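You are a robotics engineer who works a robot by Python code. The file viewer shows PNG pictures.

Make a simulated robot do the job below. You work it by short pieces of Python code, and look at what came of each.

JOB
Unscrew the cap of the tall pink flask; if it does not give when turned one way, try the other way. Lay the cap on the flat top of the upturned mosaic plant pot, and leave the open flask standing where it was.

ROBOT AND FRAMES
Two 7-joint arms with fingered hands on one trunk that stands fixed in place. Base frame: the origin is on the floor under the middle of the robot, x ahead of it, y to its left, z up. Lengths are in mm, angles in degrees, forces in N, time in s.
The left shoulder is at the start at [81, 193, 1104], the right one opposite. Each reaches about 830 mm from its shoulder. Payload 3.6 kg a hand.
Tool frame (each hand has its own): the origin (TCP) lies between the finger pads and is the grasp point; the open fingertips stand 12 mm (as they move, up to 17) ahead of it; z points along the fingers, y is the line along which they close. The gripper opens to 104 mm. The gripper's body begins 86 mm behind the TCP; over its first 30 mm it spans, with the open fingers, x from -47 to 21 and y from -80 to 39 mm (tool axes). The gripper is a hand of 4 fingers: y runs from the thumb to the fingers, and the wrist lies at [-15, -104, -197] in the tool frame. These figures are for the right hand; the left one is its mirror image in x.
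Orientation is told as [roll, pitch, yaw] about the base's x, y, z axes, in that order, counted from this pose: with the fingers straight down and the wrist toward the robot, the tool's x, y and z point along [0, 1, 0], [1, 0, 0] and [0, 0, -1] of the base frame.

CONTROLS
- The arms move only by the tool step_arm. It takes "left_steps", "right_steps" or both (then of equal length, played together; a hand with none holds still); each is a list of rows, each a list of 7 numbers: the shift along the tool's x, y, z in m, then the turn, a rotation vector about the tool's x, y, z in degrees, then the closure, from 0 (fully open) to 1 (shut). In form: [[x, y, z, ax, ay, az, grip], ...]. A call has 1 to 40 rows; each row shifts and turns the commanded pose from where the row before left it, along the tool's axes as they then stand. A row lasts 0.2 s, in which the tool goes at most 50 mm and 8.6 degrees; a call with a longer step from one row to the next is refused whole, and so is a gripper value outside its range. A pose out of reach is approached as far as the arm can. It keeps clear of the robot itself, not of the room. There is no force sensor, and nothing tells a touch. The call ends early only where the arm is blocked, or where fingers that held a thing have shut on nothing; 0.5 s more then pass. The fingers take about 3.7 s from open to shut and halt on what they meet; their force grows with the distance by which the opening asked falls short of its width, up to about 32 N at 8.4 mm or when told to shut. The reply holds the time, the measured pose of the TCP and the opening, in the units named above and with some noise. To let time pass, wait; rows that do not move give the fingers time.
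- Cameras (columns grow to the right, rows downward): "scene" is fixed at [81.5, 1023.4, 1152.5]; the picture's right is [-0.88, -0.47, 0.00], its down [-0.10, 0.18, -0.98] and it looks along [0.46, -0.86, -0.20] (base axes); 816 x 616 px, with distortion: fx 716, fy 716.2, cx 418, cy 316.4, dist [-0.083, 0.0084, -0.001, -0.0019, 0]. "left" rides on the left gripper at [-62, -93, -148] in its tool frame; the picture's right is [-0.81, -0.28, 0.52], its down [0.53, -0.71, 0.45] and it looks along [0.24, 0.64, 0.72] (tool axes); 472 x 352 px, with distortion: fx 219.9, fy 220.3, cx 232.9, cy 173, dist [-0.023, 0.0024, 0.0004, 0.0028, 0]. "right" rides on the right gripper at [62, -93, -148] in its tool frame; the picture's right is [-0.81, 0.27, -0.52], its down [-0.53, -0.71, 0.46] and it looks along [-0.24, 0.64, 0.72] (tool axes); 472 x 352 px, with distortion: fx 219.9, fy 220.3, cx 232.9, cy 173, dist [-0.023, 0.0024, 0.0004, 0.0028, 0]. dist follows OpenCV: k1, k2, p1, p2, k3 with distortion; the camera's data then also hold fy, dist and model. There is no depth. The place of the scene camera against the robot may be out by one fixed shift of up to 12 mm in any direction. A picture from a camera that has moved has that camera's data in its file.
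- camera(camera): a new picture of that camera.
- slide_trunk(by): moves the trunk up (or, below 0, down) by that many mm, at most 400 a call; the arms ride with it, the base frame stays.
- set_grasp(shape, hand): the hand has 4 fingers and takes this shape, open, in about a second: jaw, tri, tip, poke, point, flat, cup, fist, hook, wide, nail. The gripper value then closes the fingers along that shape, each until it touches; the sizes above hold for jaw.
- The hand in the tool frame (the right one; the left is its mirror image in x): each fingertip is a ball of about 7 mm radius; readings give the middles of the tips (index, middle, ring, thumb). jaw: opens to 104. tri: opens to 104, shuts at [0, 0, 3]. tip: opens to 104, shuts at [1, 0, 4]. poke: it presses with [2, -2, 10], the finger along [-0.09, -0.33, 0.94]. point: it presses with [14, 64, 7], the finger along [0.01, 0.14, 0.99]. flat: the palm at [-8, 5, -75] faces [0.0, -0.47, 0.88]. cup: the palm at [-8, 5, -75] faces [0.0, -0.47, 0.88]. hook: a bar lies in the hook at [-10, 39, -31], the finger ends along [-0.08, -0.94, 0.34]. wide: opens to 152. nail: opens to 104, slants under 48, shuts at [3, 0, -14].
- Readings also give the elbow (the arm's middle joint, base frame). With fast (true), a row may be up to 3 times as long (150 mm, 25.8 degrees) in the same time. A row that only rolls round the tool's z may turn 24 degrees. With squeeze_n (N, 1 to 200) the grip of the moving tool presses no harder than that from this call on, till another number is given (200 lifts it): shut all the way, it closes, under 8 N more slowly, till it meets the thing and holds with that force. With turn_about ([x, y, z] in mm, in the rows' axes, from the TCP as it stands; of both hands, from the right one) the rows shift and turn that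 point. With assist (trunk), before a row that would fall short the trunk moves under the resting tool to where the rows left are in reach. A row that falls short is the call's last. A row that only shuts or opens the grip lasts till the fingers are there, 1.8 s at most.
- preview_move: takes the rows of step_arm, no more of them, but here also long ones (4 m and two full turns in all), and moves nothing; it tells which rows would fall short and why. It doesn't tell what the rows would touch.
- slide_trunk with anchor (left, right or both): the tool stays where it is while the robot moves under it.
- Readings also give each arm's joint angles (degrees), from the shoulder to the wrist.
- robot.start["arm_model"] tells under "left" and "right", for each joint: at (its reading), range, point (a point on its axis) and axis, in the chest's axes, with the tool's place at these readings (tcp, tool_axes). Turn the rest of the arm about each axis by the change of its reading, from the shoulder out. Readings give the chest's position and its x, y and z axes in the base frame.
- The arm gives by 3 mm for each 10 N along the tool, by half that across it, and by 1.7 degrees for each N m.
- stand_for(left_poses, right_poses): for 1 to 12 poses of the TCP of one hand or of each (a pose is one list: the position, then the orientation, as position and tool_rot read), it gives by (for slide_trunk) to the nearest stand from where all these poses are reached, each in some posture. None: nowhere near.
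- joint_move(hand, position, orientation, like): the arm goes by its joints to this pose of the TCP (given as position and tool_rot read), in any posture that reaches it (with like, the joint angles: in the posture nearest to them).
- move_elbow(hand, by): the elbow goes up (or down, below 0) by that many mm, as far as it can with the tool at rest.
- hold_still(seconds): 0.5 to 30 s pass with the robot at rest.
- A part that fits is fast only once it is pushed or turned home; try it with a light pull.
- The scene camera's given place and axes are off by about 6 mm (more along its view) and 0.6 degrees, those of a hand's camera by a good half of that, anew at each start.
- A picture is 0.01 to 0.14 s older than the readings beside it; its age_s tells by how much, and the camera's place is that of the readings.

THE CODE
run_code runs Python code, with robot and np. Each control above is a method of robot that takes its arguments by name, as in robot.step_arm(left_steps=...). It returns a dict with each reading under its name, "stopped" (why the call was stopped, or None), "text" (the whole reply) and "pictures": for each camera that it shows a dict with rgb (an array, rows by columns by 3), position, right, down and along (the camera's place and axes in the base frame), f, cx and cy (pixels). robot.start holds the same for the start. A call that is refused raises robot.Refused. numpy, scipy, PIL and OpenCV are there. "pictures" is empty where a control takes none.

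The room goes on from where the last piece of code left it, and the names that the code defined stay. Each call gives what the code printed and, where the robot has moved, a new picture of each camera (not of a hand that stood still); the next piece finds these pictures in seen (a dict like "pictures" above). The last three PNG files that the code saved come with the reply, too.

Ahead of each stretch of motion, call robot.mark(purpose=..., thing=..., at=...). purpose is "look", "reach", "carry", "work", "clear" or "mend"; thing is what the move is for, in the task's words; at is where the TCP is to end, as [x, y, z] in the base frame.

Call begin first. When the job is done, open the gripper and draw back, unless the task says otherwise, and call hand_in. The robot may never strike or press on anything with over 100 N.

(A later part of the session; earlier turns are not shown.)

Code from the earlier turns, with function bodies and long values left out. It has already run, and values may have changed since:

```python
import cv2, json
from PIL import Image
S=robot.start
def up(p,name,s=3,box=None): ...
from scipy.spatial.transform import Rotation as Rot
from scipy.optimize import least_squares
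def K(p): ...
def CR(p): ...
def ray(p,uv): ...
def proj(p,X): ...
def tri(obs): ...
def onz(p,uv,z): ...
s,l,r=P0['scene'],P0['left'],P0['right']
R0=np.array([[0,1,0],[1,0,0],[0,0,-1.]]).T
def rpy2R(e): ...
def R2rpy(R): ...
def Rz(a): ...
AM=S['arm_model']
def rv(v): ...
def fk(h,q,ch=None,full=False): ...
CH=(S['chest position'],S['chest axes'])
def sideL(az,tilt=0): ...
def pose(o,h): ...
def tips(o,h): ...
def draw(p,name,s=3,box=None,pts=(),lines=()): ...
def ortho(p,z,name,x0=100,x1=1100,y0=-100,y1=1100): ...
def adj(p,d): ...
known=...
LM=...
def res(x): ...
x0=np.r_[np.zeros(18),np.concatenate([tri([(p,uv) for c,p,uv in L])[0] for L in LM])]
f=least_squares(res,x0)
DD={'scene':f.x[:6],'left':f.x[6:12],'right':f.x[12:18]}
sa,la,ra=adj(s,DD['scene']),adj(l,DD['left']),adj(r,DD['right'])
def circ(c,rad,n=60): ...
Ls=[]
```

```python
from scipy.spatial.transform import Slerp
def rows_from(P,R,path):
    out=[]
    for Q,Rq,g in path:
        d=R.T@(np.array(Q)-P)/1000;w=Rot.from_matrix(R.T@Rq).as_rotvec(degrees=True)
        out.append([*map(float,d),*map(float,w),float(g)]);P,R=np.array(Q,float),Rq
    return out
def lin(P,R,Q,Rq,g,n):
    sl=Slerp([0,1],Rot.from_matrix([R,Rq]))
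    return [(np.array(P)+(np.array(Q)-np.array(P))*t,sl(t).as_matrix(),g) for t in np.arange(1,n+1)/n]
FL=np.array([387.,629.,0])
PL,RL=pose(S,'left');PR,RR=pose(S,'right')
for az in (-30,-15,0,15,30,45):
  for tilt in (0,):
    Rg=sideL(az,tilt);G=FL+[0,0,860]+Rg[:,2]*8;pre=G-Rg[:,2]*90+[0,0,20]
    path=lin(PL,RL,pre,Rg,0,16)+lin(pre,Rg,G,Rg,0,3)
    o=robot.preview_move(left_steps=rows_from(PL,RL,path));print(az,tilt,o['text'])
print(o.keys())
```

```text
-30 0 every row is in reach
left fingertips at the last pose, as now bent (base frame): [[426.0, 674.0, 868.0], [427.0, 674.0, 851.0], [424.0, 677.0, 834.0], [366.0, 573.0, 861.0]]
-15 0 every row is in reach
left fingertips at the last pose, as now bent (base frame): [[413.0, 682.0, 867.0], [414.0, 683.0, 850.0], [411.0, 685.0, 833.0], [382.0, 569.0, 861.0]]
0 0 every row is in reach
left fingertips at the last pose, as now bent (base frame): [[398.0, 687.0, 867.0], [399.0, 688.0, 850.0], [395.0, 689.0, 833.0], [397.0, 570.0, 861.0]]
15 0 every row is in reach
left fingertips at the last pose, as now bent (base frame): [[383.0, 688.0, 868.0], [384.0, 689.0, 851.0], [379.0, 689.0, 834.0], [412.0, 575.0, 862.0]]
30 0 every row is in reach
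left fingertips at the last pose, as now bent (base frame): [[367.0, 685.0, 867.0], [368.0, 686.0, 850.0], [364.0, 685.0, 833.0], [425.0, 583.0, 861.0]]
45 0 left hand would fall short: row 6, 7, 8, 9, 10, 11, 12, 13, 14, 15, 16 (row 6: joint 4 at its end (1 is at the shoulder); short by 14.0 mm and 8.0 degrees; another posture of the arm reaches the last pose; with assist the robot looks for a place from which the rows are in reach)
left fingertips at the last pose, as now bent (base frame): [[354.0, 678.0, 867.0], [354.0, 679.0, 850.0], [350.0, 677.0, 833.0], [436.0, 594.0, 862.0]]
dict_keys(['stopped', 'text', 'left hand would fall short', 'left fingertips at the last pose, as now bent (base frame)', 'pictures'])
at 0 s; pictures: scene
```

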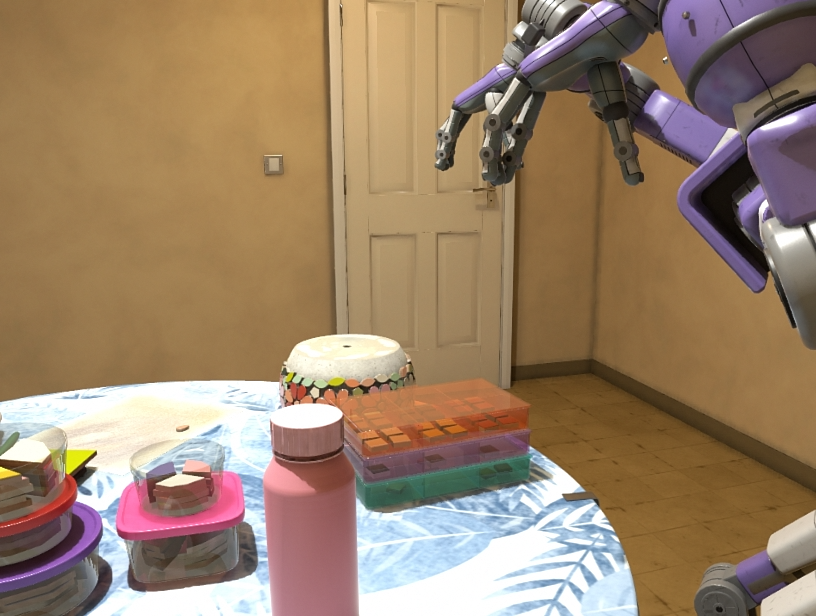

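```python
import time,re
t0=time.time()
def short(o,h):
    return o.get(h+' hand would fall short')
for X in ([300,340,955],[330,250,1060],[400,200,1060],[380,120,1060],[420,60,1060],[380,60,1000],[330,130,960]):
    for y0 in (-30,-60,-90,-120):
        A=np.array(X)+[0,0,50];Ra=rpy2R([0,0,y0])
        path=lin(PR,RR,A,Ra,0,12)+[(X,Ra,0)]+[(X,rpy2R([0,0,y0+15*k]),0) for k in range(1,25)]
        o=robot.preview_move(right_steps=rows_from(PR,RR,path));t=o['text'].split('\n')[0]
        m=re.search(r'\(row (\d+): (.*)',t)
        print(X,y0,(int(m[1]),'last ok yaw',y0+15*(int(m[1])-14),m[2][:90]) if m else t)
print(time.time()-t0)
```

```text
[300, 340, 955] -30 (8, 'last ok yaw', -120, 'joint 2 at its end (1 is at the shoulder); short by 25.0 mm and 2.0 degrees; no clear post')
[300, 340, 955] -60 (7, 'last ok yaw', -165, 'joint 2 at its end (1 is at the shoulder); short by 24.0 mm and 4.0 degrees; no clear post')
[300, 340, 955] -90 (6, 'last ok yaw', -210, 'joint 2, 6 at its end (1 is at the shoulder); short by 14.0 mm and 3.0 degrees; no clear p')
[300, 340, 955] -120 (5, 'last ok yaw', -255, 'joint 2, 6 at its end (1 is at the shoulder); short by 3.0 mm and 1.0 degrees; no clear po')
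[330, 250, 1060] -30 (5, 'last ok yaw', -165, "the arm would meet the robot's body; short by 9.0 mm and 1.0 degrees; no clear posture rea")
[330, 250, 1060] -60 (5, 'last ok yaw', -195, "the arm would meet the robot's body; short by 21.0 mm and 5.0 degrees; no clear posture re")
[330, 250, 1060] -90 (5, 'last ok yaw', -225, "the arm would meet the robot's body; short by 21.0 mm and 8.0 degrees; no clear posture re")
[330, 250, 1060] -120 (4, 'last ok yaw', -270, "the arm would meet the robot's body; short by 4.0 mm and 2.0 degrees; no clear posture rea")
[400, 200, 1060] -30 (21, 'last ok yaw', 75, 'joint 7 at its end (1 is at the shoulder); short by 0.0 mm and 5.0 degrees; another postur')
[400, 200, 1060] -60 (9, 'last ok yaw', -135, "the arm would meet the robot's body; short by 17.0 mm and 6.0 degrees; no clear posture re")
[400, 200, 1060] -90 (7, 'last ok yaw', -195, "the arm would meet the robot's body; short by 9.0 mm and 4.0 degrees; no clear posture rea")
[400, 200, 1060] -120 (7, 'last ok yaw', -225, 'joint 1, 2, 6 at its end (1 is at the shoulder); short by 8.0 mm and 5.0 degrees; no clear')
[380, 120, 1060] -30 (9, 'last ok yaw', -105, "the arm would meet the robot's body; short by 10.0 mm and 2.0 degrees; another posture of ")
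[380, 120, 1060] -60 (7, 'last ok yaw', -165, "the arm would meet the robot's body; short by 4.0 mm and 2.0 degrees; another posture of t")
[380, 120, 1060] -90 (7, 'last ok yaw', -195, "the arm would meet the robot's body; short by 10.0 mm and 7.0 degrees; another posture of ")
[380, 120, 1060] -120 (7, 'last ok yaw', -225, "the arm would meet the robot's body; short by 12.0 mm and 11.0 degrees; the last pose is i")
[420, 60, 1060] -30 (21, 'last ok yaw', 75, 'joint 7 at its end (1 is at the shoulder); short by 0.0 mm and 11.0 degrees; another postu')
[420, 60, 1060] -60 (23, 'last ok yaw', 75, 'joint 7 at its end (1 is at the shoulder); short by 0.0 mm and 11.0 degrees; another postu')
[420, 60, 1060] -90 (11, 'last ok yaw', -135, 'joint 1, 6 at its end (1 is at the shoulder); short by 4.0 mm and 4.0 degrees; another pos')
[420, 60, 1060] -120 (8, 'last ok yaw', -210, 'joint 1, 6 at its end (1 is at the shoulder); short by 4.0 mm and 5.0 degrees; another pos')
[380, 60, 1000] -30 (21, 'last ok yaw', 75, 'joint 7 at its end (1 is at the shoulder); short by 0.0 mm and 5.0 degrees; another postur')
[380, 60, 1000] -60 (23, 'last ok yaw', 75, 'joint 7 at its end (1 is at the shoulder); short by 1.0 mm and 5.0 degrees; another postur')
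[380, 60, 1000] -90 (25, 'last ok yaw', 75, 'joint 7 at its end (1 is at the shoulder); short by 1.0 mm and 5.0 degrees; another postur')
[380, 60, 1000] -120 (27, 'last ok yaw', 75, 'joint 7 at its end (1 is at the shoulder); short by 0.0 mm and 5.0 degrees; another postur')
[330, 130, 960] -30 (17, 'last ok yaw', 15, 'the arm would meet the other arm; short by 1.0 mm and 16.0 degrees; another posture of the')
[330, 130, 960] -60 (19, 'last ok yaw', 15, 'the arm would meet the other arm; short by 1.0 mm and 16.0 degrees; another posture of the')
[330, 130, 960] -90 (21, 'last ok yaw', 15, 'the arm would meet the other arm; short by 1.0 mm and 15.0 degrees; another posture of the')
[330, 130, 960] -120 (23, 'last ok yaw', 15, 'the arm would meet the other arm; short by 0.0 mm and 17.0 degrees; another posture of the')
11.754595041275024
at 0 s; pictures: scene
```

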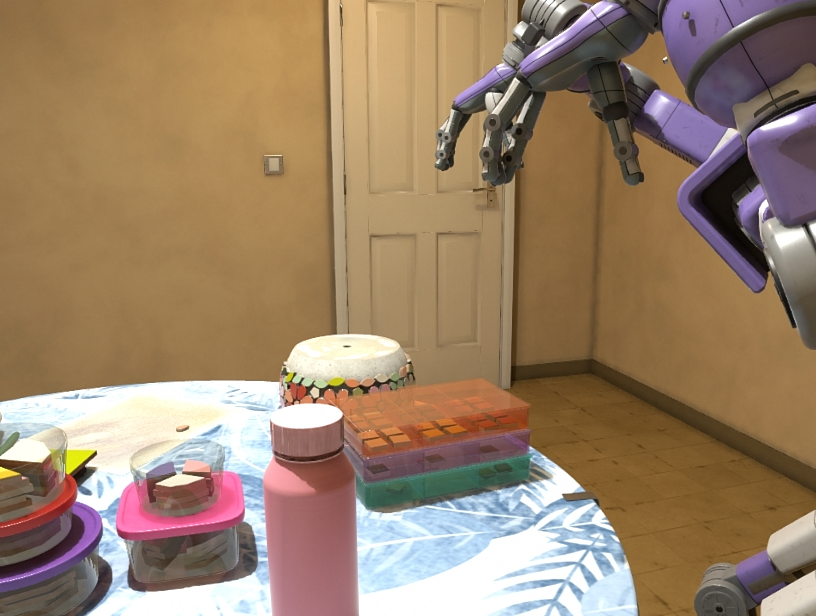

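```python
Rg=sideL(-15);G=FL+[0,0,860]+Rg[:,2]*8;pre=G-Rg[:,2]*90+[0,0,20]
def test(X,y0,az=-90,y1=90):
    X=np.array(X,float);Rw=sideL(az);W=X-[0,0,90]+Rw[:,2]*8
    lp=lin(PL,RL,pre,Rg,0,3)+[(G,Rg,0),(G+[0,0,130],Rg,0)]+lin(G+[0,0,130],Rg,W,Rw,0,3)
    A=X+[0,0,45];Ra=rpy2R([0,0,y0/2])
    rp=[(PR,RR,0)]*len(lp)+lin(PR,RR,A,Ra,0,2)+lin(A,Ra,X,rpy2R([0,0,y0]),0,2);n0=len(rp)
    rp+=[(X,rpy2R([0,0,a]),0) for a in range(y0+10,y1+1,10)]
    lp+=[lp[-1]]*(len(rp)-len(lp))
    o=robot.preview_move(left_steps=rows_from(PL,RL,lp),right_steps=rows_from(PR,RR,rp))
    out=[]
    for h in('left','right'):
        t=short(o,h)
        if t:
            m=re.search(r'\(row (\d+): (.*)',t);k=int(m[1]);out.append((h,k,y0+10*(k-n0-1) if k>n0 else 'approach',m[2][:70]))
    print(X,y0,out)
for X in ([470,150,1075],[470,100,1075],[430,100,1075],[430,60,1040],[400,60,1040],[420,20,1040],[400,40,1020]):
    for y0 in (-70,-90,-110,-130): test(X,y0)
```

```text
[ 470.  150. 1075.] -70 [('right', 12, 'approach', 'joint 2, 6 at its end (1 is at the shoulder); short by 14.0 mm and 11.')]
[ 470.  150. 1075.] -90 [('right', 11, 'approach', 'joint 2, 6 at its end (1 is at the shoulder); short by 10.0 mm and 11.')]
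[ 470.  150. 1075.] -110 [('right', 11, 'approach', 'joint 2, 6 at its end (1 is at the shoulder); short by 22.0 mm and 28.')]
[ 470.  150. 1075.] -130 [('right', 10, 'approach', 'joint 2, 6 at its end (1 is at the shoulder); short by 10.0 mm and 6.0')]
[ 470.  100. 1075.] -70 [('right', 27, 70, 'joint 7 at its end (1 is at the shoulder); short by 1.0 mm and 7.0 deg')]
[ 470.  100. 1075.] -90 [('right', 29, 70, 'joint 7 at its end (1 is at the shoulder); short by 1.0 mm and 7.0 deg')]
[ 470.  100. 1075.] -110 [('right', 12, 'approach', 'joint 2, 6 at its end (1 is at the shoulder); short by 21.0 mm and 27.')]
[ 470.  100. 1075.] -130 [('right', 11, 'approach', 'joint 1, 2, 6 at its end (1 is at the shoulder); short by 11.0 mm and ')]
[ 430.  100. 1075.] -70 [('right', 28, 80, 'joint 7 at its end (1 is at the shoulder); short by 2.0 mm and 11.0 de')]
[ 430.  100. 1075.] -90 [('right', 10, 'approach', "the arm would meet the robot's body; short by 5.0 mm and 3.0 degrees; ")]
[ 430.  100. 1075.] -110 [('right', 10, 'approach', "the arm would meet the robot's body; short by 6.0 mm and 4.0 degrees; ")]
[ 430.  100. 1075.] -130 [('right', 10, 'approach', "the arm would meet the robot's body; short by 9.0 mm and 7.0 degrees; ")]
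[ 430.   60. 1040.] -70 [('right', 28, 80, 'joint 7 at its end (1 is at the shoulder); short by 0.0 mm and 12.0 de')]
[ 430.   60. 1040.] -90 [('right', 30, 80, 'joint 7 at its end (1 is at the shoulder); short by 0.0 mm and 12.0 de')]
[ 430.   60. 1040.] -110 [('right', 32, 80, 'joint 7 at its end (1 is at the shoulder); short by 2.0 mm and 12.0 de')]
[ 430.   60. 1040.] -130 [('right', 34, 80, 'joint 7 at its end (1 is at the shoulder); short by 2.0 mm and 12.0 de')]
[ 400.   60. 1040.] -70 [('right', 28, 80, 'joint 7 at its end (1 is at the shoulder); short by 0.0 mm and 7.0 deg')]
[ 400.   60. 1040.] -90 [('right', 30, 80, 'joint 7 at its end (1 is at the shoulder); short by 1.0 mm and 7.0 deg')]
[ 400.   60. 1040.] -110 [('right', 32, 80, 'joint 7 at its end (1 is at the shoulder); short by 0.0 mm and 7.0 deg')]
[ 400.   60. 1040.] -130 [('right', 34, 80, 'joint 7 at its end (1 is at the shoulder); short by 0.0 mm and 7.0 deg')]
[ 420.   20. 1040.] -70 [('right', 27, 70, 'joint 7 at its end (1 is at the shoulder); short by 0.0 mm and 4.0 deg')]
[ 420.   20. 1040.] -90 [('right', 29, 70, 'joint 7 at its end (1 is at the shoulder); short by 1.0 mm and 4.0 deg')]
[ 420.   20. 1040.] -110 [('right', 31, 70, 'joint 7 at its end (1 is at the shoulder); short by 0.0 mm and 4.0 deg')]
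[ 420.   20. 1040.] -130 [('right', 33, 70, 'joint 7 at its end (1 is at the shoulder); short by 0.0 mm and 4.0 deg')]
[ 400.   40. 1020.] -70 [('right', 28, 80, 'joint 7 at its end (1 is at the shoulder); short by 1.0 mm and 9.0 deg')]
[ 400.   40. 1020.] -90 [('right', 30, 80, 'joint 7 at its end (1 is at the shoulder); short by 1.0 mm and 9.0 deg')]
[ 400.   40. 1020.] -110 [('right', 32, 80, 'joint 7 at its end (1 is at the shoulder); short by 1.0 mm and 9.0 deg')]
[ 400.   40. 1020.] -130 [('right', 34, 80, 'joint 7 at its end (1 is at the shoulder); short by 3.0 mm and 9.0 deg')]
at 0 s; pictures: scene
```

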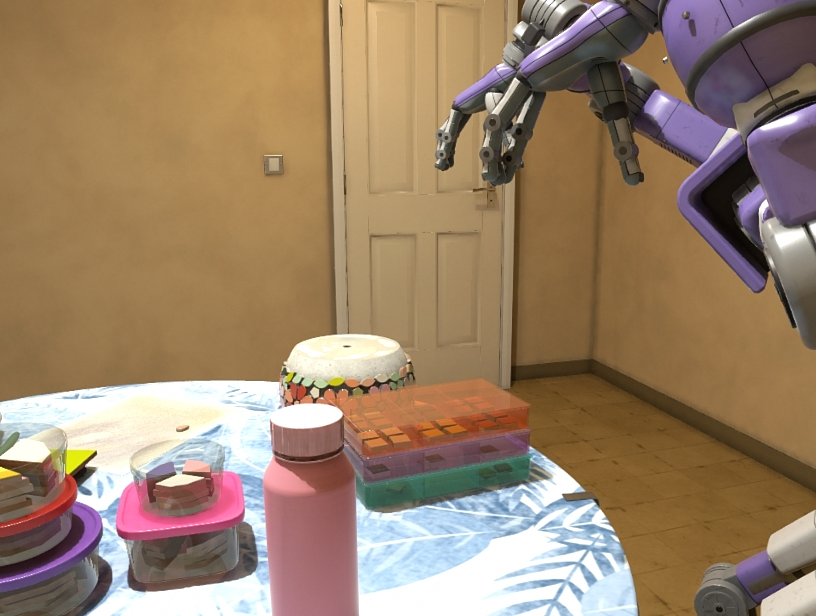

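```python
def ease(n,k=0.25):
    t=(np.arange(n)+.5)/n;v=np.minimum(1,np.minimum(t,1-t)/k+0.15);return np.cumsum(v)/v.sum()
def bez(C,t):
    C=[np.array(c,float) for c in C]
    while len(C)>1:C=[a+(b-a)*t for a,b in zip(C,C[1:])]
    return C[0]
def curve(C,R,Rq,g,n,g0=None):
    sl=Slerp([0,1],Rot.from_matrix([R,Rq]));g0=g if g0 is None else g0
    return [(bez(C,t),sl(min(t,1)).as_matrix(),g0+(g-g0)*min(t,1)) for t in ease(n)]
def mx(rows):
    a=np.array(rows);return np.linalg.norm(a[:,:3],axis=1).max()*1000,np.linalg.norm(a[:,3:6],axis=1).max()
Rg=sideL(-15);G=FL+[0,0,870]+Rg[:,2]*5;pre=G-Rg[:,2]*90
path=curve([PL,[270,560,1010],pre-Rg[:,2]*40+[0,0,10],pre],RL,Rg,0,18)
HP=np.array([[x,y,z] for x in(-6,11,28) for y,z in((60,4),(62,-40))]+[[0,-60,2],[0,-50,-40]])
for P,R,g in path:
    Q=HP@R.T+P;d=np.hypot(np.maximum(0,np.linalg.norm(Q[:,:2]-FL[:2],axis=1)-35),np.maximum(0,Q[:,2]-962))-9;print(P,round(d.min()))
rows=rows_from(PL,RL,path);print(mx(rows));o=robot.preview_move(left_steps=rows);print(o['text'])
```

```text
[ 266.02  418.2  1127.51] 216
[ 266.38  432.58 1115.29] 198
[ 266.86  452.97 1097.46] 171
[ 267.42  478.64 1074.17] 137
[ 268.04  504.75 1049.46] 103
[ 268.76  529.12 1025.37] 73
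[ 269.66  551.64 1002.16] 47
[270.86 572.2  980.04] 32
[272.43 590.67 959.26] 25
[274.48 606.93 940.06] 23
[277.1  620.87 922.66] 30
[280.38 632.37 907.3 ] 39
[284.42 641.31 894.22] 47
[289.31 647.57 883.66] 53
[294.69 650.88 876.3 ] 57
[299.37 651.72 872.41] 58
[302.88 651.44 870.64] 57
[304.9 651.  870. ] 57
(np.float64(35.955736731317685), np.float64(7.577082278968939))
every row is in reach
left fingertips at the last pose, as now bent (base frame): [[323.0, 706.0, 877.0], [324.0, 707.0, 860.0], [321.0, 709.0, 843.0], [291.0, 593.0, 871.0]]
at 0 s; pictures: scene
```

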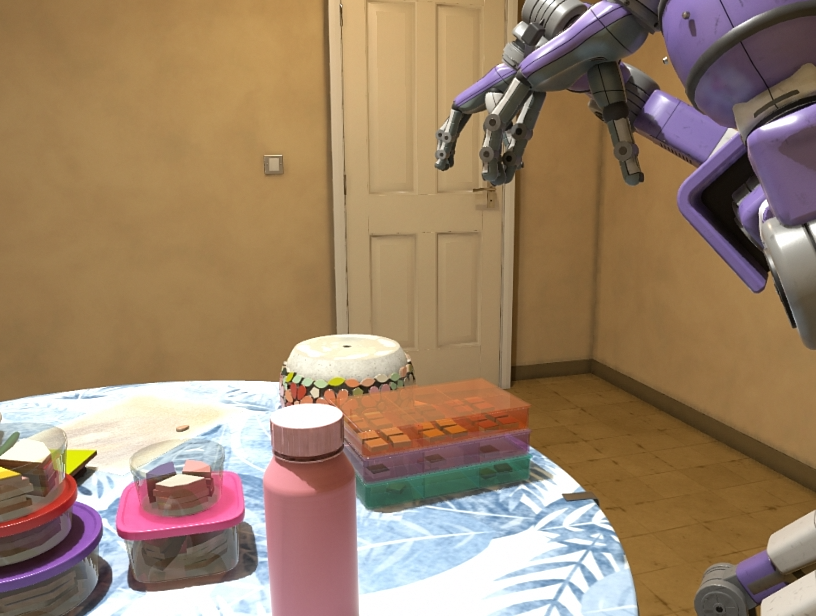

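```python
CMD={'left':(PL,RL),'right':(PR,RR)};LOG=[]
def show(o):
    for k,v in o.items():
        if k not in('text','pictures','chest axes','trunk travel left (down, up)'):print(k,v)
def go(left=None,right=None,quiet=False,**kw):
    global O
    a={}
    if left:a['left_steps']=rows_from(*CMD['left'],left)
    if right:a['right_steps']=rows_from(*CMD['right'],right)
    O=robot.step_arm(**a,**kw);LOG.append(O)
    if left:CMD['left']=(np.array(left[-1][0],float),left[-1][1])
    if right:CMD['right']=(np.array(right[-1][0],float),right[-1][1])
    if not quiet or O['stopped']:show(O)
    for h in('left','right'):
        if h+'_position' in O:
            P,R=pose(O,h);print(h,'err',P-CMD[h][0],Rot.from_matrix(R@CMD[h][1].T).as_rotvec(degrees=True),'w',O[h+'_gripper_width'])
    return O
def prev(left=None,right=None):
    a={}
    if left:a['left_steps']=rows_from(*CMD['left'],left)
    if right:a['right_steps']=rows_from(*CMD['right'],right)
    o=robot.preview_move(**a);print([np.round(mx(v),1) for v in a.values()],o['text']);return o['text'].startswith('every row')
path=curve([PL,[258,560,1010],pre-Rg[:,2]*45+[0,0,10],pre],RL,Rg,0,18)
if prev(path):
    robot.mark(purpose='reach',thing='tall pink flask',at=G.tolist())
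    go(path)
```

```text
[array([36. ,  7.6])] every row is in reach
left fingertips at the last pose, as now bent (base frame): [[323.0, 706.0, 877.0], [324.0, 707.0, 860.0], [321.0, 709.0, 843.0], [292.0, 593.0, 871.0]]
stopped None
time_s 4.0
left_position [304.6, 651.4, 871.3]
left_tool_rot [-90.2, -0.1, 74.9]
left_gripper_width 103.7
left_shape jaw
left_fingertips [[-5.3, 56.9, 3.2], [11.9, 59.0, 4.3], [27.9, 59.6, 0.1], [0.5, -58.8, 1.9]]
left_joint angles [17.5, 19.3, 77.1, 86.0, 100.9, -52.3, 13.6]
left_elbow [13.8, 319.8, 825.1]
right_position [497.4, 66.2, 1144.6]
right_tool_rot [-0.1, 0.0, 0.0]
right_gripper_width 103.8
right_shape jaw
right_fingertips [[6.1, 58.3, 3.0], [-10.5, 58.7, 3.9], [-27.9, 59.3, -0.2], [-0.1, -58.9, 1.8]]
right_joint angles [149.6, 10.6, -77.6, 91.4, -99.5, 100.7, -101.1]
right_elbow [352.5, -222.7, 1252.4]
left joints allow a turn about the tool's z of [70.0, -140.0]
chest position [64.4, -0.0, 1116.2]
left err [-0.3  0.4  1.3] [ 0.04 -0.22 -0.1 ] w 103.7
right err [0.  0.  0.1] [0. 0. 0.] w 103.8
at 4 s; pictures: scene, left
```

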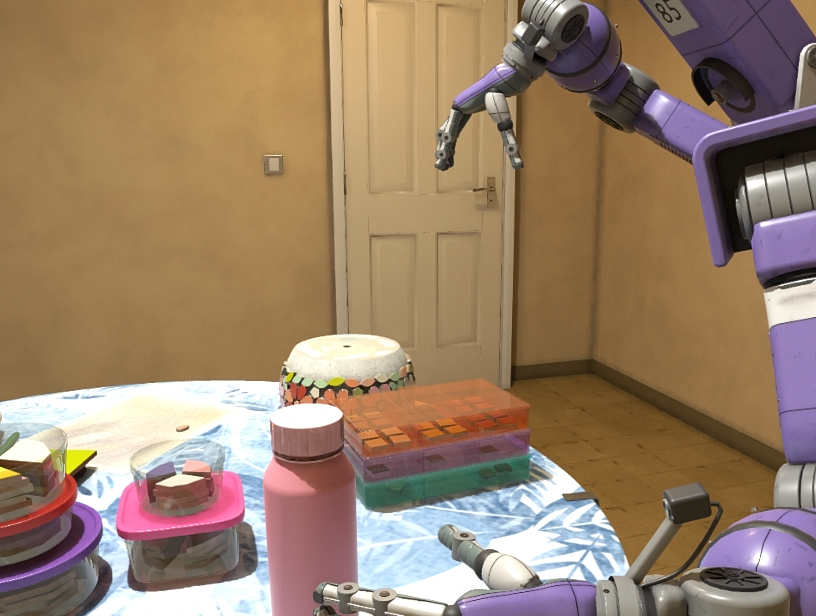

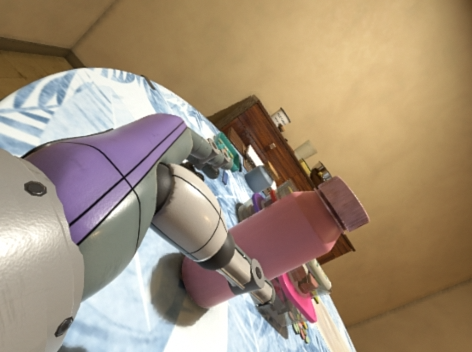

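```python
P1=dict(seen);O1=O
s1=adj(P1['scene'],DD['scene']);l1=adj(P1['left'],DD['left'])
def flask(c,top=961.5,tab=762,rc=26.7,rb=34.5):
    return [circ([c[0],c[1],z],r_) for z,r_ in((top,rc),(top-22,rc),(top-50,rb),(top-90,rb),(top-130,rb),(tab,rb))]
draw(l1,'a.png',6,(160,150,390,330),pts=tips(O,'left'),lines=flask(FL))
draw(s1,'b.png',4,(240,390,540,616),pts=tips(O,'left'),lines=flask(FL))
draw(l1,'c.png',6,(160,150,390,330))
```

```text
at 4 s; pictures: a.png, b.png, c.png
```

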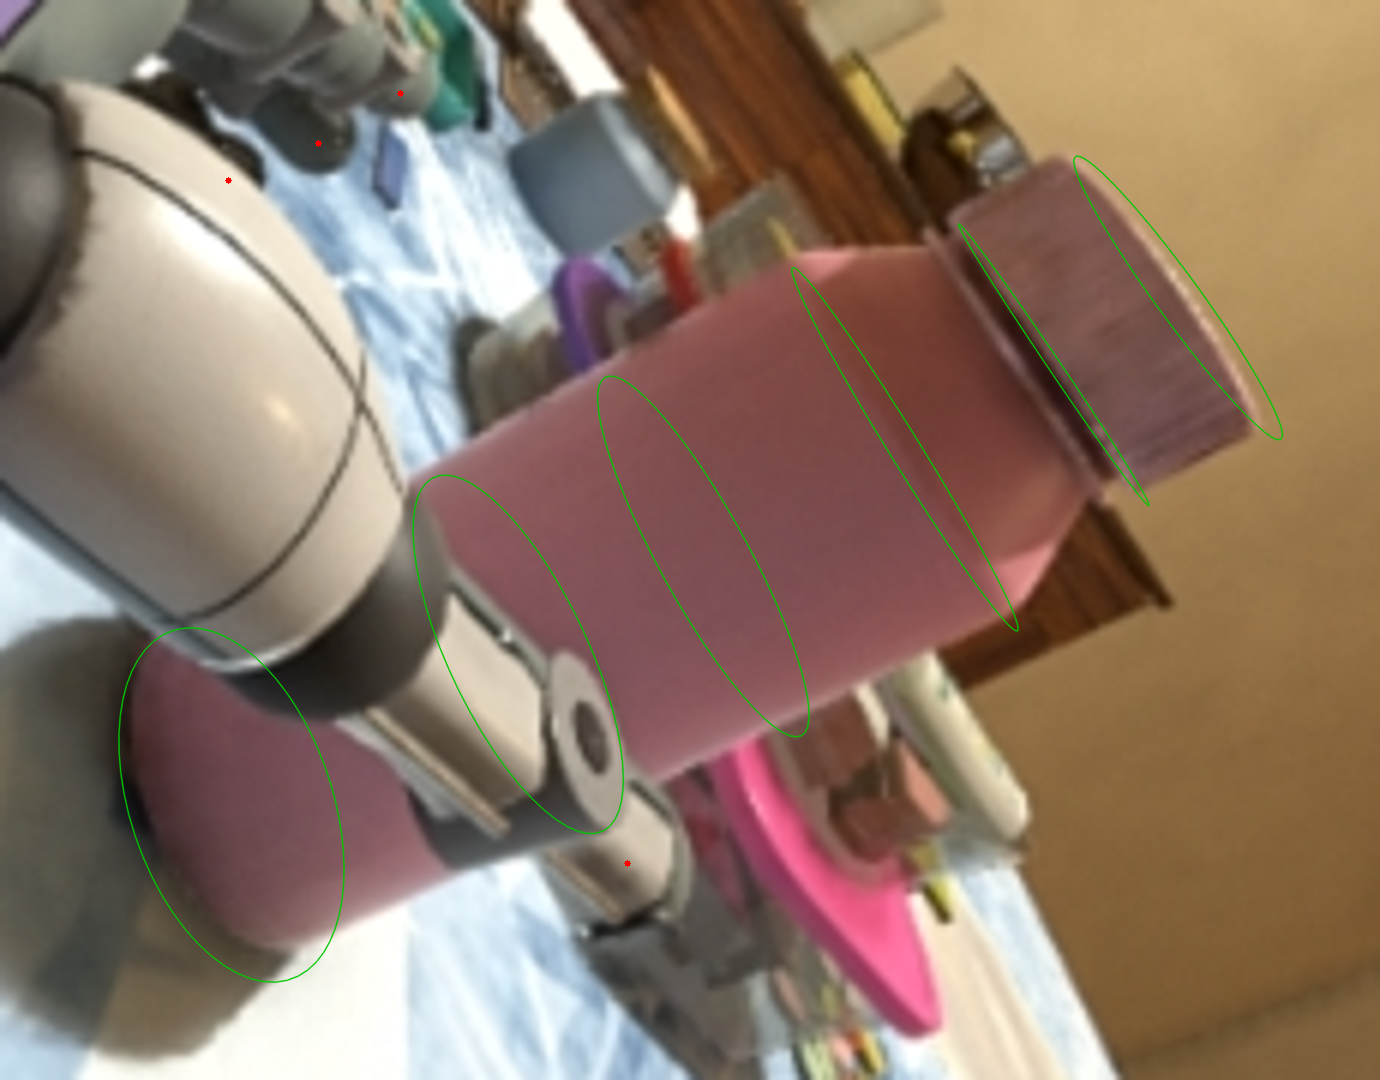

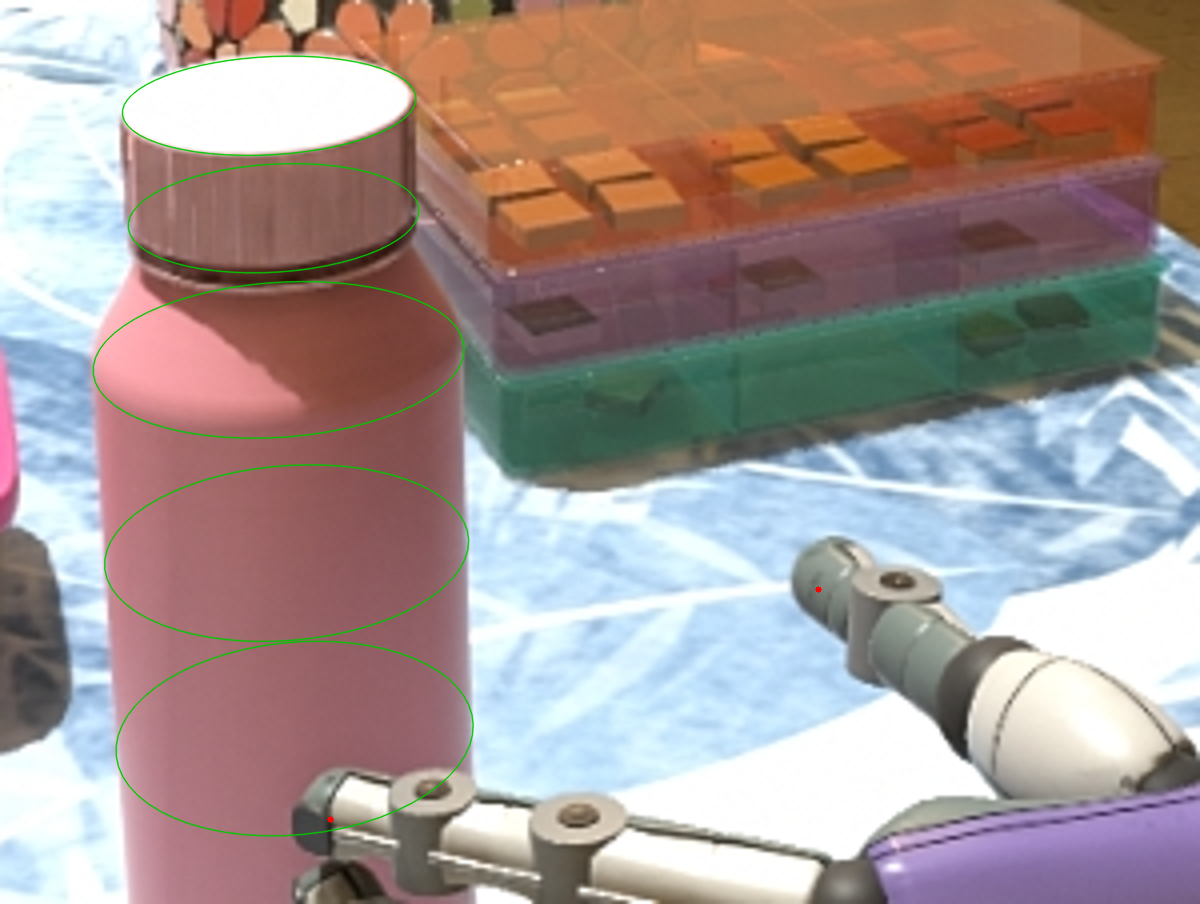

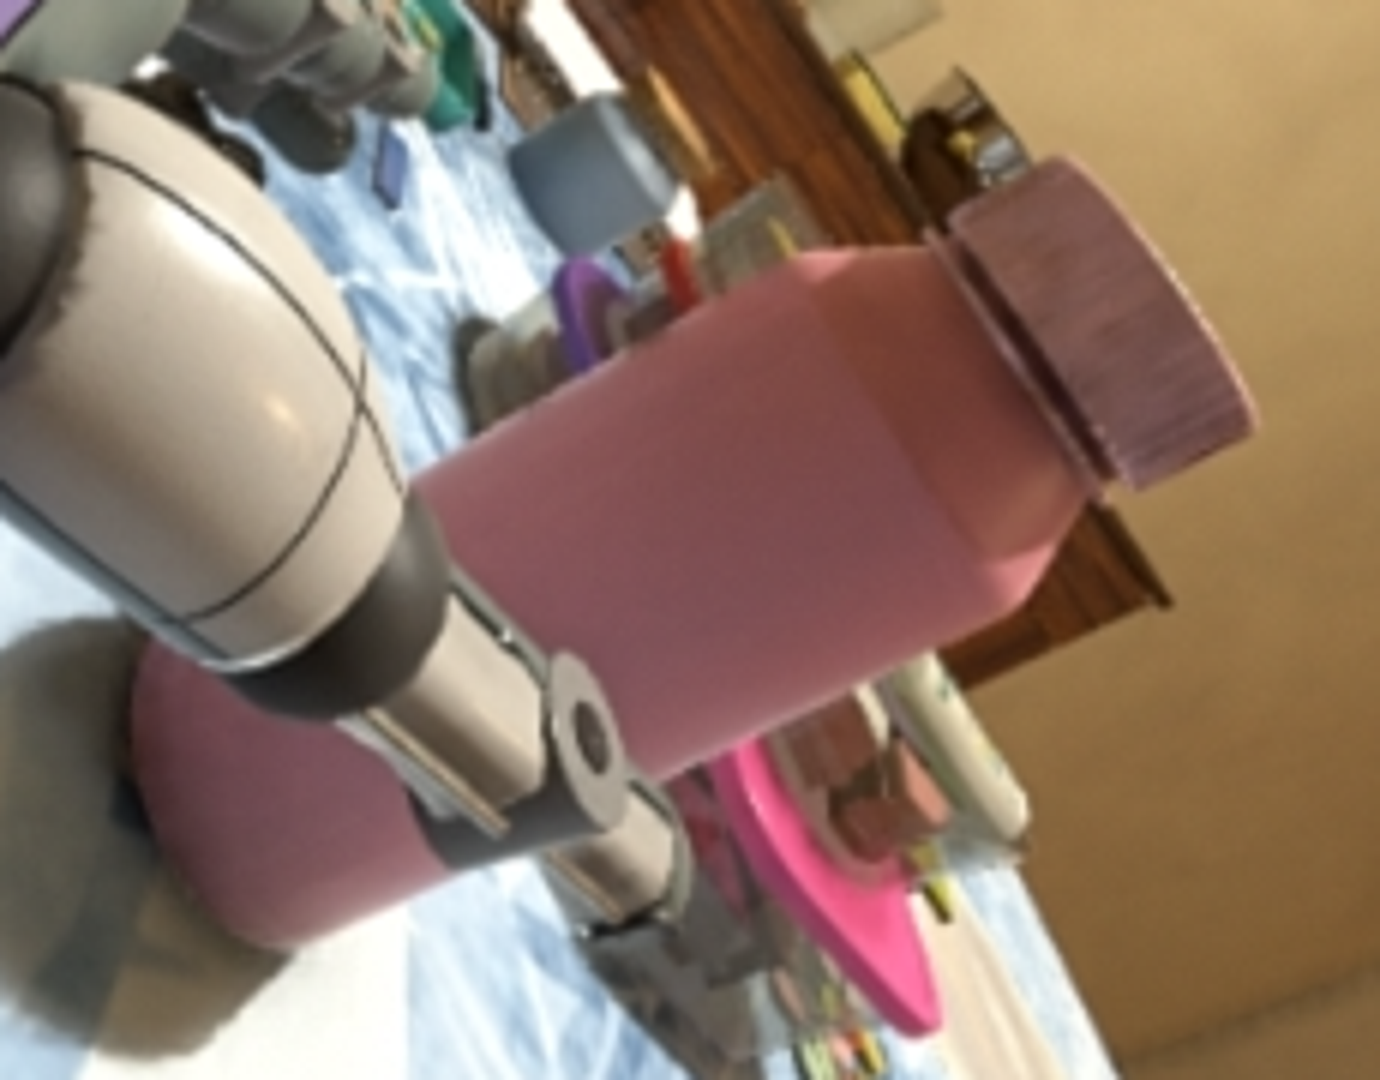

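```python
def cv(pts,box,s_): return [(box[0]+(x+.5)/s_-.5,box[1]+(y+.5)/s_-.5) for x,y in pts]
L1=P1['left']
sil=[('l',L1,'b',cv([(430,468),(600,368),(770,272),(320,935),(440,879),(680,770),(850,690),(990,622)],(160,150),6)),
('l',L1,'c',cv([(960,205),(1040,162),(1150,485),(1245,437)],(160,150),6)),
('s',s,'b',[(264.4,499.6),(271.8,613.6),(355.8,499.6),(358.6,613.6)]),('s',s,'c',[(270.2,429.6),(343.6,429.6)])]
rim=[('s',s,(303.6,428.2),0),('s',s,(309.6,403.2),0),('l',L1,cv([(1178,275)],(160,150),6)[0],0),('s',s,(305.6,456.6),1),('l',L1,cv([(1040,345)],(160,150),6)[0],1),('l',l,cv([(450,530)],(140,210),12)[0],0)]
T1=tips(O1,'left')
known2=[('s',)+k for k in known]+[('s',s,T1[3],cv([(828,572)],(240,390),4)[0]),('s',s,T1[0],cv([(335,812)],(240,390),4)[0]),('l',L1,T1[1],cv([(316,135)],(160,150),6)[0]),('l',L1,T1[0],cv([(400,80)],(160,150),6)[0]),('l',L1,T1[3],cv([(630,862)],(160,150),6)[0])]
def pdist(U,uv):
    a=U[:-1];b=U[1:];d=b-a;t=np.clip(((uv-a)*d).sum(1)/(d*d).sum(1),0,1);e=uv-(a+d*t[:,None]);i=np.argmin((e*e).sum(1));return np.linalg.norm(e[i])*np.sign(d[i,0]*e[i,1]-d[i,1]*e[i,0])
def res2(x):
    D={'s':x[:6],'l':x[6:12],'r':x[12:18]};fx,fy,top,hc,rc,rb=x[18:24];X=x[24:].reshape(-1,3);o=[]
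    o+=list(D['s']/[8,8,9,.5,.5,.5])+list(D['l']/[2.5,2.5,3,.3,.3,.3])+list(D['r']/[2.5,2.5,3,.3,.3,.3])
    for c,p,Y,uv in known2:o+=list((proj(adj(p,D[c]),Y)[0]-uv)/1.5)
    for Y,L in zip(X,LM):
        for c,p,uv in L:o+=list((proj(adj(p,D[c]),Y)[0]-uv)/0.8)
    for c,p,k,U in sil:
        for uv in U:
            a,d=ray(adj(p,D[c]),uv);d=d[:2]/np.linalg.norm(d[:2]);e=np.array([fx,fy])-a[:2]
            o.append((abs(d[0]*e[1]-d[1]*e[0])-(rb if k=='b' else rc))/0.6)
    for c,p,uv,k in rim:o.append(pdist(proj(adj(p,D[c]),circ([fx,fy,top-k*hc],rc)),np.array(uv))/0.8)
    return np.array(o)
f2=least_squares(res2,np.r_[f.x[:18],385,632,961,21,26.5,34.5,f.x[18:]]);print(f2.x[:24].reshape(4,6));print(f2.x[24:].reshape(-1,3));print(f2.fun)
DD={'scene':f2.x[:6],'left':f2.x[6:12],'right':f2.x[12:18]}
```

```text
[[ -3.93  13.12  -6.57  -0.28   0.02   0.17]
 [ -1.43  -1.17   2.95  -0.23  -0.16  -0.26]
 [  0.07  -0.02  -0.23   0.02  -0.01   0.02]
 [387.72 630.91 960.98  20.99  26.77  33.93]]
[[652.09 182.69 881.65]
 [851.91 324.34 764.68]
 [343.32 250.01 857.98]
 [439.56 175.47 858.86]
 [294.91 268.56 761.81]
 [846.87 476.8  785.54]]
[-0.49  1.64 -0.73 -0.57  0.03  0.34 -0.57 -0.47  0.98 -0.78 -0.52 -0.86  0.03 -0.01 -0.08  0.07 -0.05  0.06 -0.3  -0.76  0.17 -0.04 -0.27  0.21  0.16 -0.12
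 -0.6   1.34  1.   -0.49  0.4   0.32  0.16  0.9  -0.7  -0.77 -0.26 -0.27  0.42  0.44  0.02  0.04 -0.04 -0.07 -0.09  0.16  0.06  0.14  1.76  0.72 -1.66 -2.02
 -0.82 -0.46  0.89  0.99 -0.34 -0.09  0.31  0.41  0.11  0.18 -0.09 -0.41 -0.06 -0.19 -0.6  -0.12 -0.75 -1.12 -0.91  0.38  0.73  0.62  0.58 -0.09 -0.31 -0.43
  0.31  0.08  0.86  0.51  0.38 -0.09 -0.12  0.41  0.75  0.52  0.75 -0.68]
at 4 s; pictures: none, as the robot has not moved
```

```python
FL=np.array([387.7,631.,0]);G=FL+[0,0,869]+Rg[:,2]*3
path=curve([pre,G],Rg,Rg,0,6)
if prev(path):
    robot.mark(purpose='reach',thing='tall pink flask',at=G.tolist())
    go(path+[(G,Rg,1.0),(G,Rg,1.0)])
    print(tips(O,'left'))
```

```text
[array([17.8,  0. ])] every row is in reach
left fingertips at the last pose, as now bent (base frame): [[409.0, 685.0, 877.0], [410.0, 686.0, 860.0], [407.0, 688.0, 843.0], [378.0, 572.0, 871.0]]
stopped None
time_s 7.9
left_position [389.3, 630.2, 869.8]
left_tool_rot [-90.2, -0.4, 74.8]
left_gripper_width 53.8
left_shape jaw
left_fingertips [[-6.9, 38.2, 3.8], [11.0, 37.5, 3.6], [27.7, 37.8, -0.6], [-1.7, -38.4, 3.5]]
left_joint angles [24.3, 19.1, 66.6, 88.3, 92.4, -43.3, 17.6]
left_elbow [47.3, 319.4, 820.2]
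right_position [497.4, 66.2, 1144.6]
right_tool_rot [-0.1, 0.0, 0.0]
right_gripper_width 103.8
right_shape jaw
right_fingertips [[6.1, 58.3, 3.0], [-10.5, 58.7, 3.9], [-27.9, 59.3, -0.2], [-0.1, -58.9, 1.8]]
right_joint angles [149.6, 10.6, -77.6, 91.4, -99.5, 100.7, -101.1]
right_elbow [352.5, -222.7, 1252.4]
left joints allow a turn about the tool's z of [70.0, -140.0]
chest position [64.3, 0.1, 1116.2]
left err [-1.3  -0.02  0.8 ] [ 0.33 -0.3  -0.2 ] w 53.8
right err [0.  0.  0.1] [0. 0. 0.] w 103.8
[[402.95 666.03 876.98]
 [402.66 665.51 859.07]
 [398.78 667.   842.36]
 [382.6  592.22 871.24]]
at 8 s; pictures: scene, left
```

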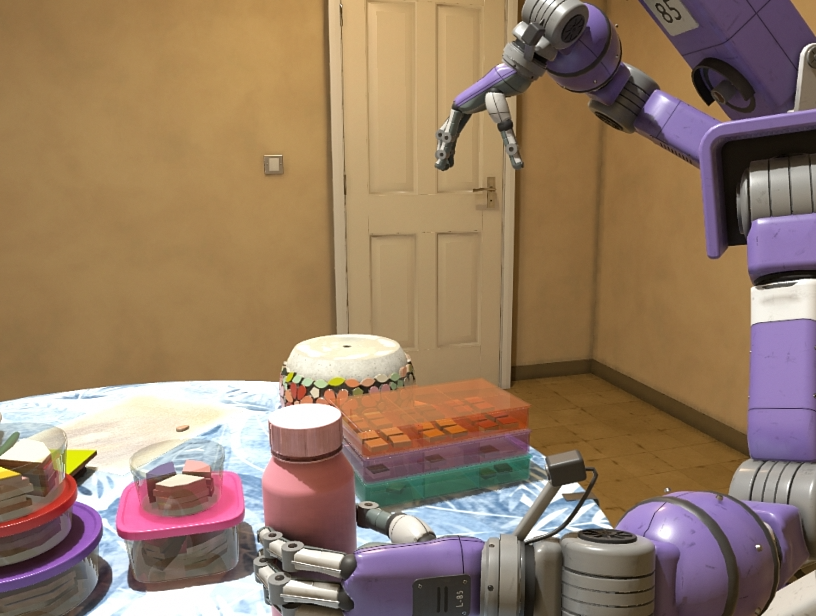

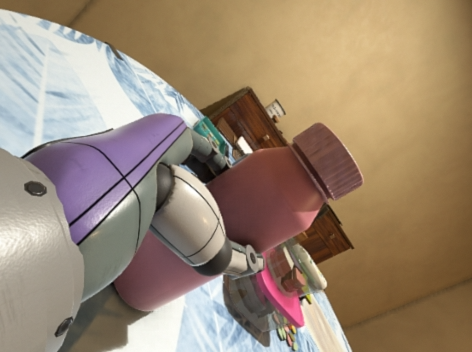

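```python
P2=dict(seen);O2=O
U=G+[0,0,60]
path=curve([G,U],Rg,Rg,1.0,5)
if prev(path):
    robot.mark(purpose='carry',thing='tall pink flask',at=[410,48,957])
    go(path)
```

```text
[array([14.6,  0. ])] every row is in reach
left fingertips at the last pose, as now bent (base frame): [[405.0, 665.0, 936.0], [405.0, 665.0, 919.0], [401.0, 666.0, 902.0], [384.0, 592.0, 931.0]]
stopped None
time_s 9.3
left_position [390.0, 629.8, 932.1]
left_tool_rot [-90.2, -0.2, 74.9]
left_gripper_width 52.7
left_shape jaw
left_fingertips [[-5.0, 38.1, 3.5], [11.6, 37.5, 3.7], [26.7, 37.1, -0.4], [0.8, -38.8, 4.0]]
left_joint angles [20.6, 23.0, 66.2, 97.3, 84.5, -41.7, 34.6]
left_elbow [37.6, 340.1, 832.9]
right_position [497.5, 66.6, 1144.5]
right_tool_rot [-0.1, 0.0, 0.0]
right_gripper_width 103.8
right_shape jaw
right_fingertips [[6.1, 58.3, 3.0], [-10.5, 58.7, 3.9], [-27.9, 59.3, -0.2], [-0.1, -58.9, 1.8]]
right_joint angles [149.6, 10.6, -77.6, 91.4, -99.5, 100.7, -101.1]
right_elbow [352.5, -222.7, 1252.4]
left joints allow a turn about the tool's z of [100.0, -150.0]
chest position [64.5, 0.4, 1116.2]
left err [-0.6  -0.42  3.1 ] [ 0.14 -0.25 -0.1 ] w 52.7
right err [0.1 0.4 0. ] [0. 0. 0.] w 103.8
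at 9 s; pictures: scene, left
```

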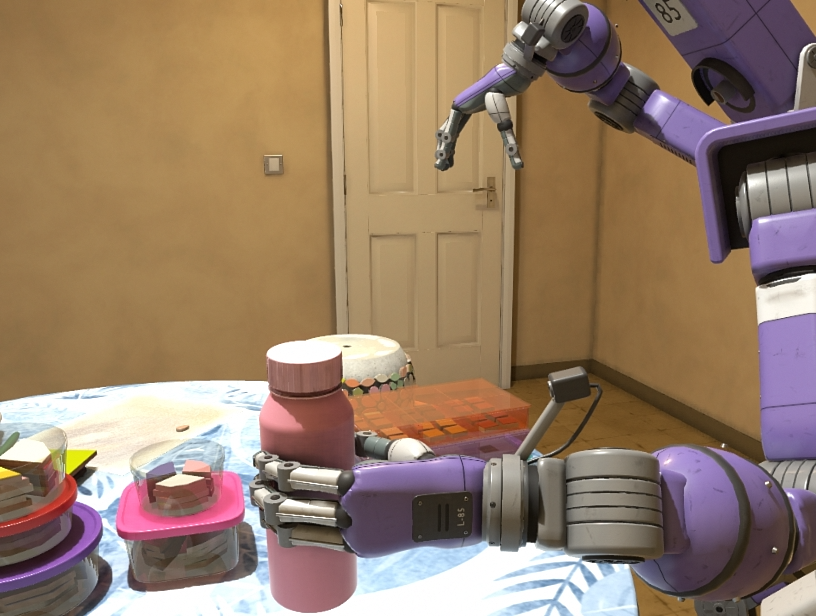

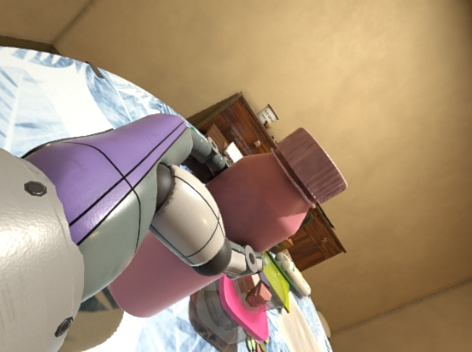

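```python
P3=dict(seen);O3=O
def snap(cams=('scene','left','right')):
    d={}
    for c in cams:
        o=robot.camera(camera=c);d[c]=o['pictures'][c]
    return d
o=robot.hold_still(seconds=1.0);show(o)
P4=snap();O4=o
def strip(ps,name,box,s=4):
    ims=[np.array(Image.fromarray(p['rgb']).crop(box).resize((int((box[2]-box[0])*s),int((box[3]-box[1])*s)),Image.BICUBIC)) for p in ps]
    Image.fromarray(np.hstack(ims)).save(name)
strip([P2['left'],P3['left'],P4['left']],'a.png',(180,110,380,300),3)
strip([P2['scene'],P3['scene'],P4['scene']],'b.png',(235,330,400,616),3.5)
```

```text
stopped None
time_s 10.3
left_position [390.3, 630.1, 931.6]
left_tool_rot [-90.2, -0.3, 74.9]
left_gripper_width 52.7
left_shape jaw
left_fingertips [[-5.0, 38.1, 3.5], [11.6, 37.5, 3.7], [26.7, 37.1, -0.4], [0.8, -38.8, 4.0]]
left_joint angles [20.6, 23.0, 66.2, 97.2, 84.6, -41.7, 34.3]
left_elbow [37.6, 340.1, 832.9]
right_position [497.6, 66.6, 1144.4]
right_tool_rot [-0.1, 0.0, 0.0]
right_gripper_width 103.8
right_shape jaw
right_fingertips [[6.1, 58.3, 3.0], [-10.5, 58.7, 3.9], [-27.9, 59.3, -0.2], [-0.1, -58.9, 1.8]]
right_joint angles [149.6, 10.6, -77.6, 91.4, -99.5, 100.7, -101.1]
right_elbow [352.5, -222.7, 1252.4]
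chest position [64.6, 0.5, 1116.2]
at 10 s; pictures: scene, a.png, b.png
```

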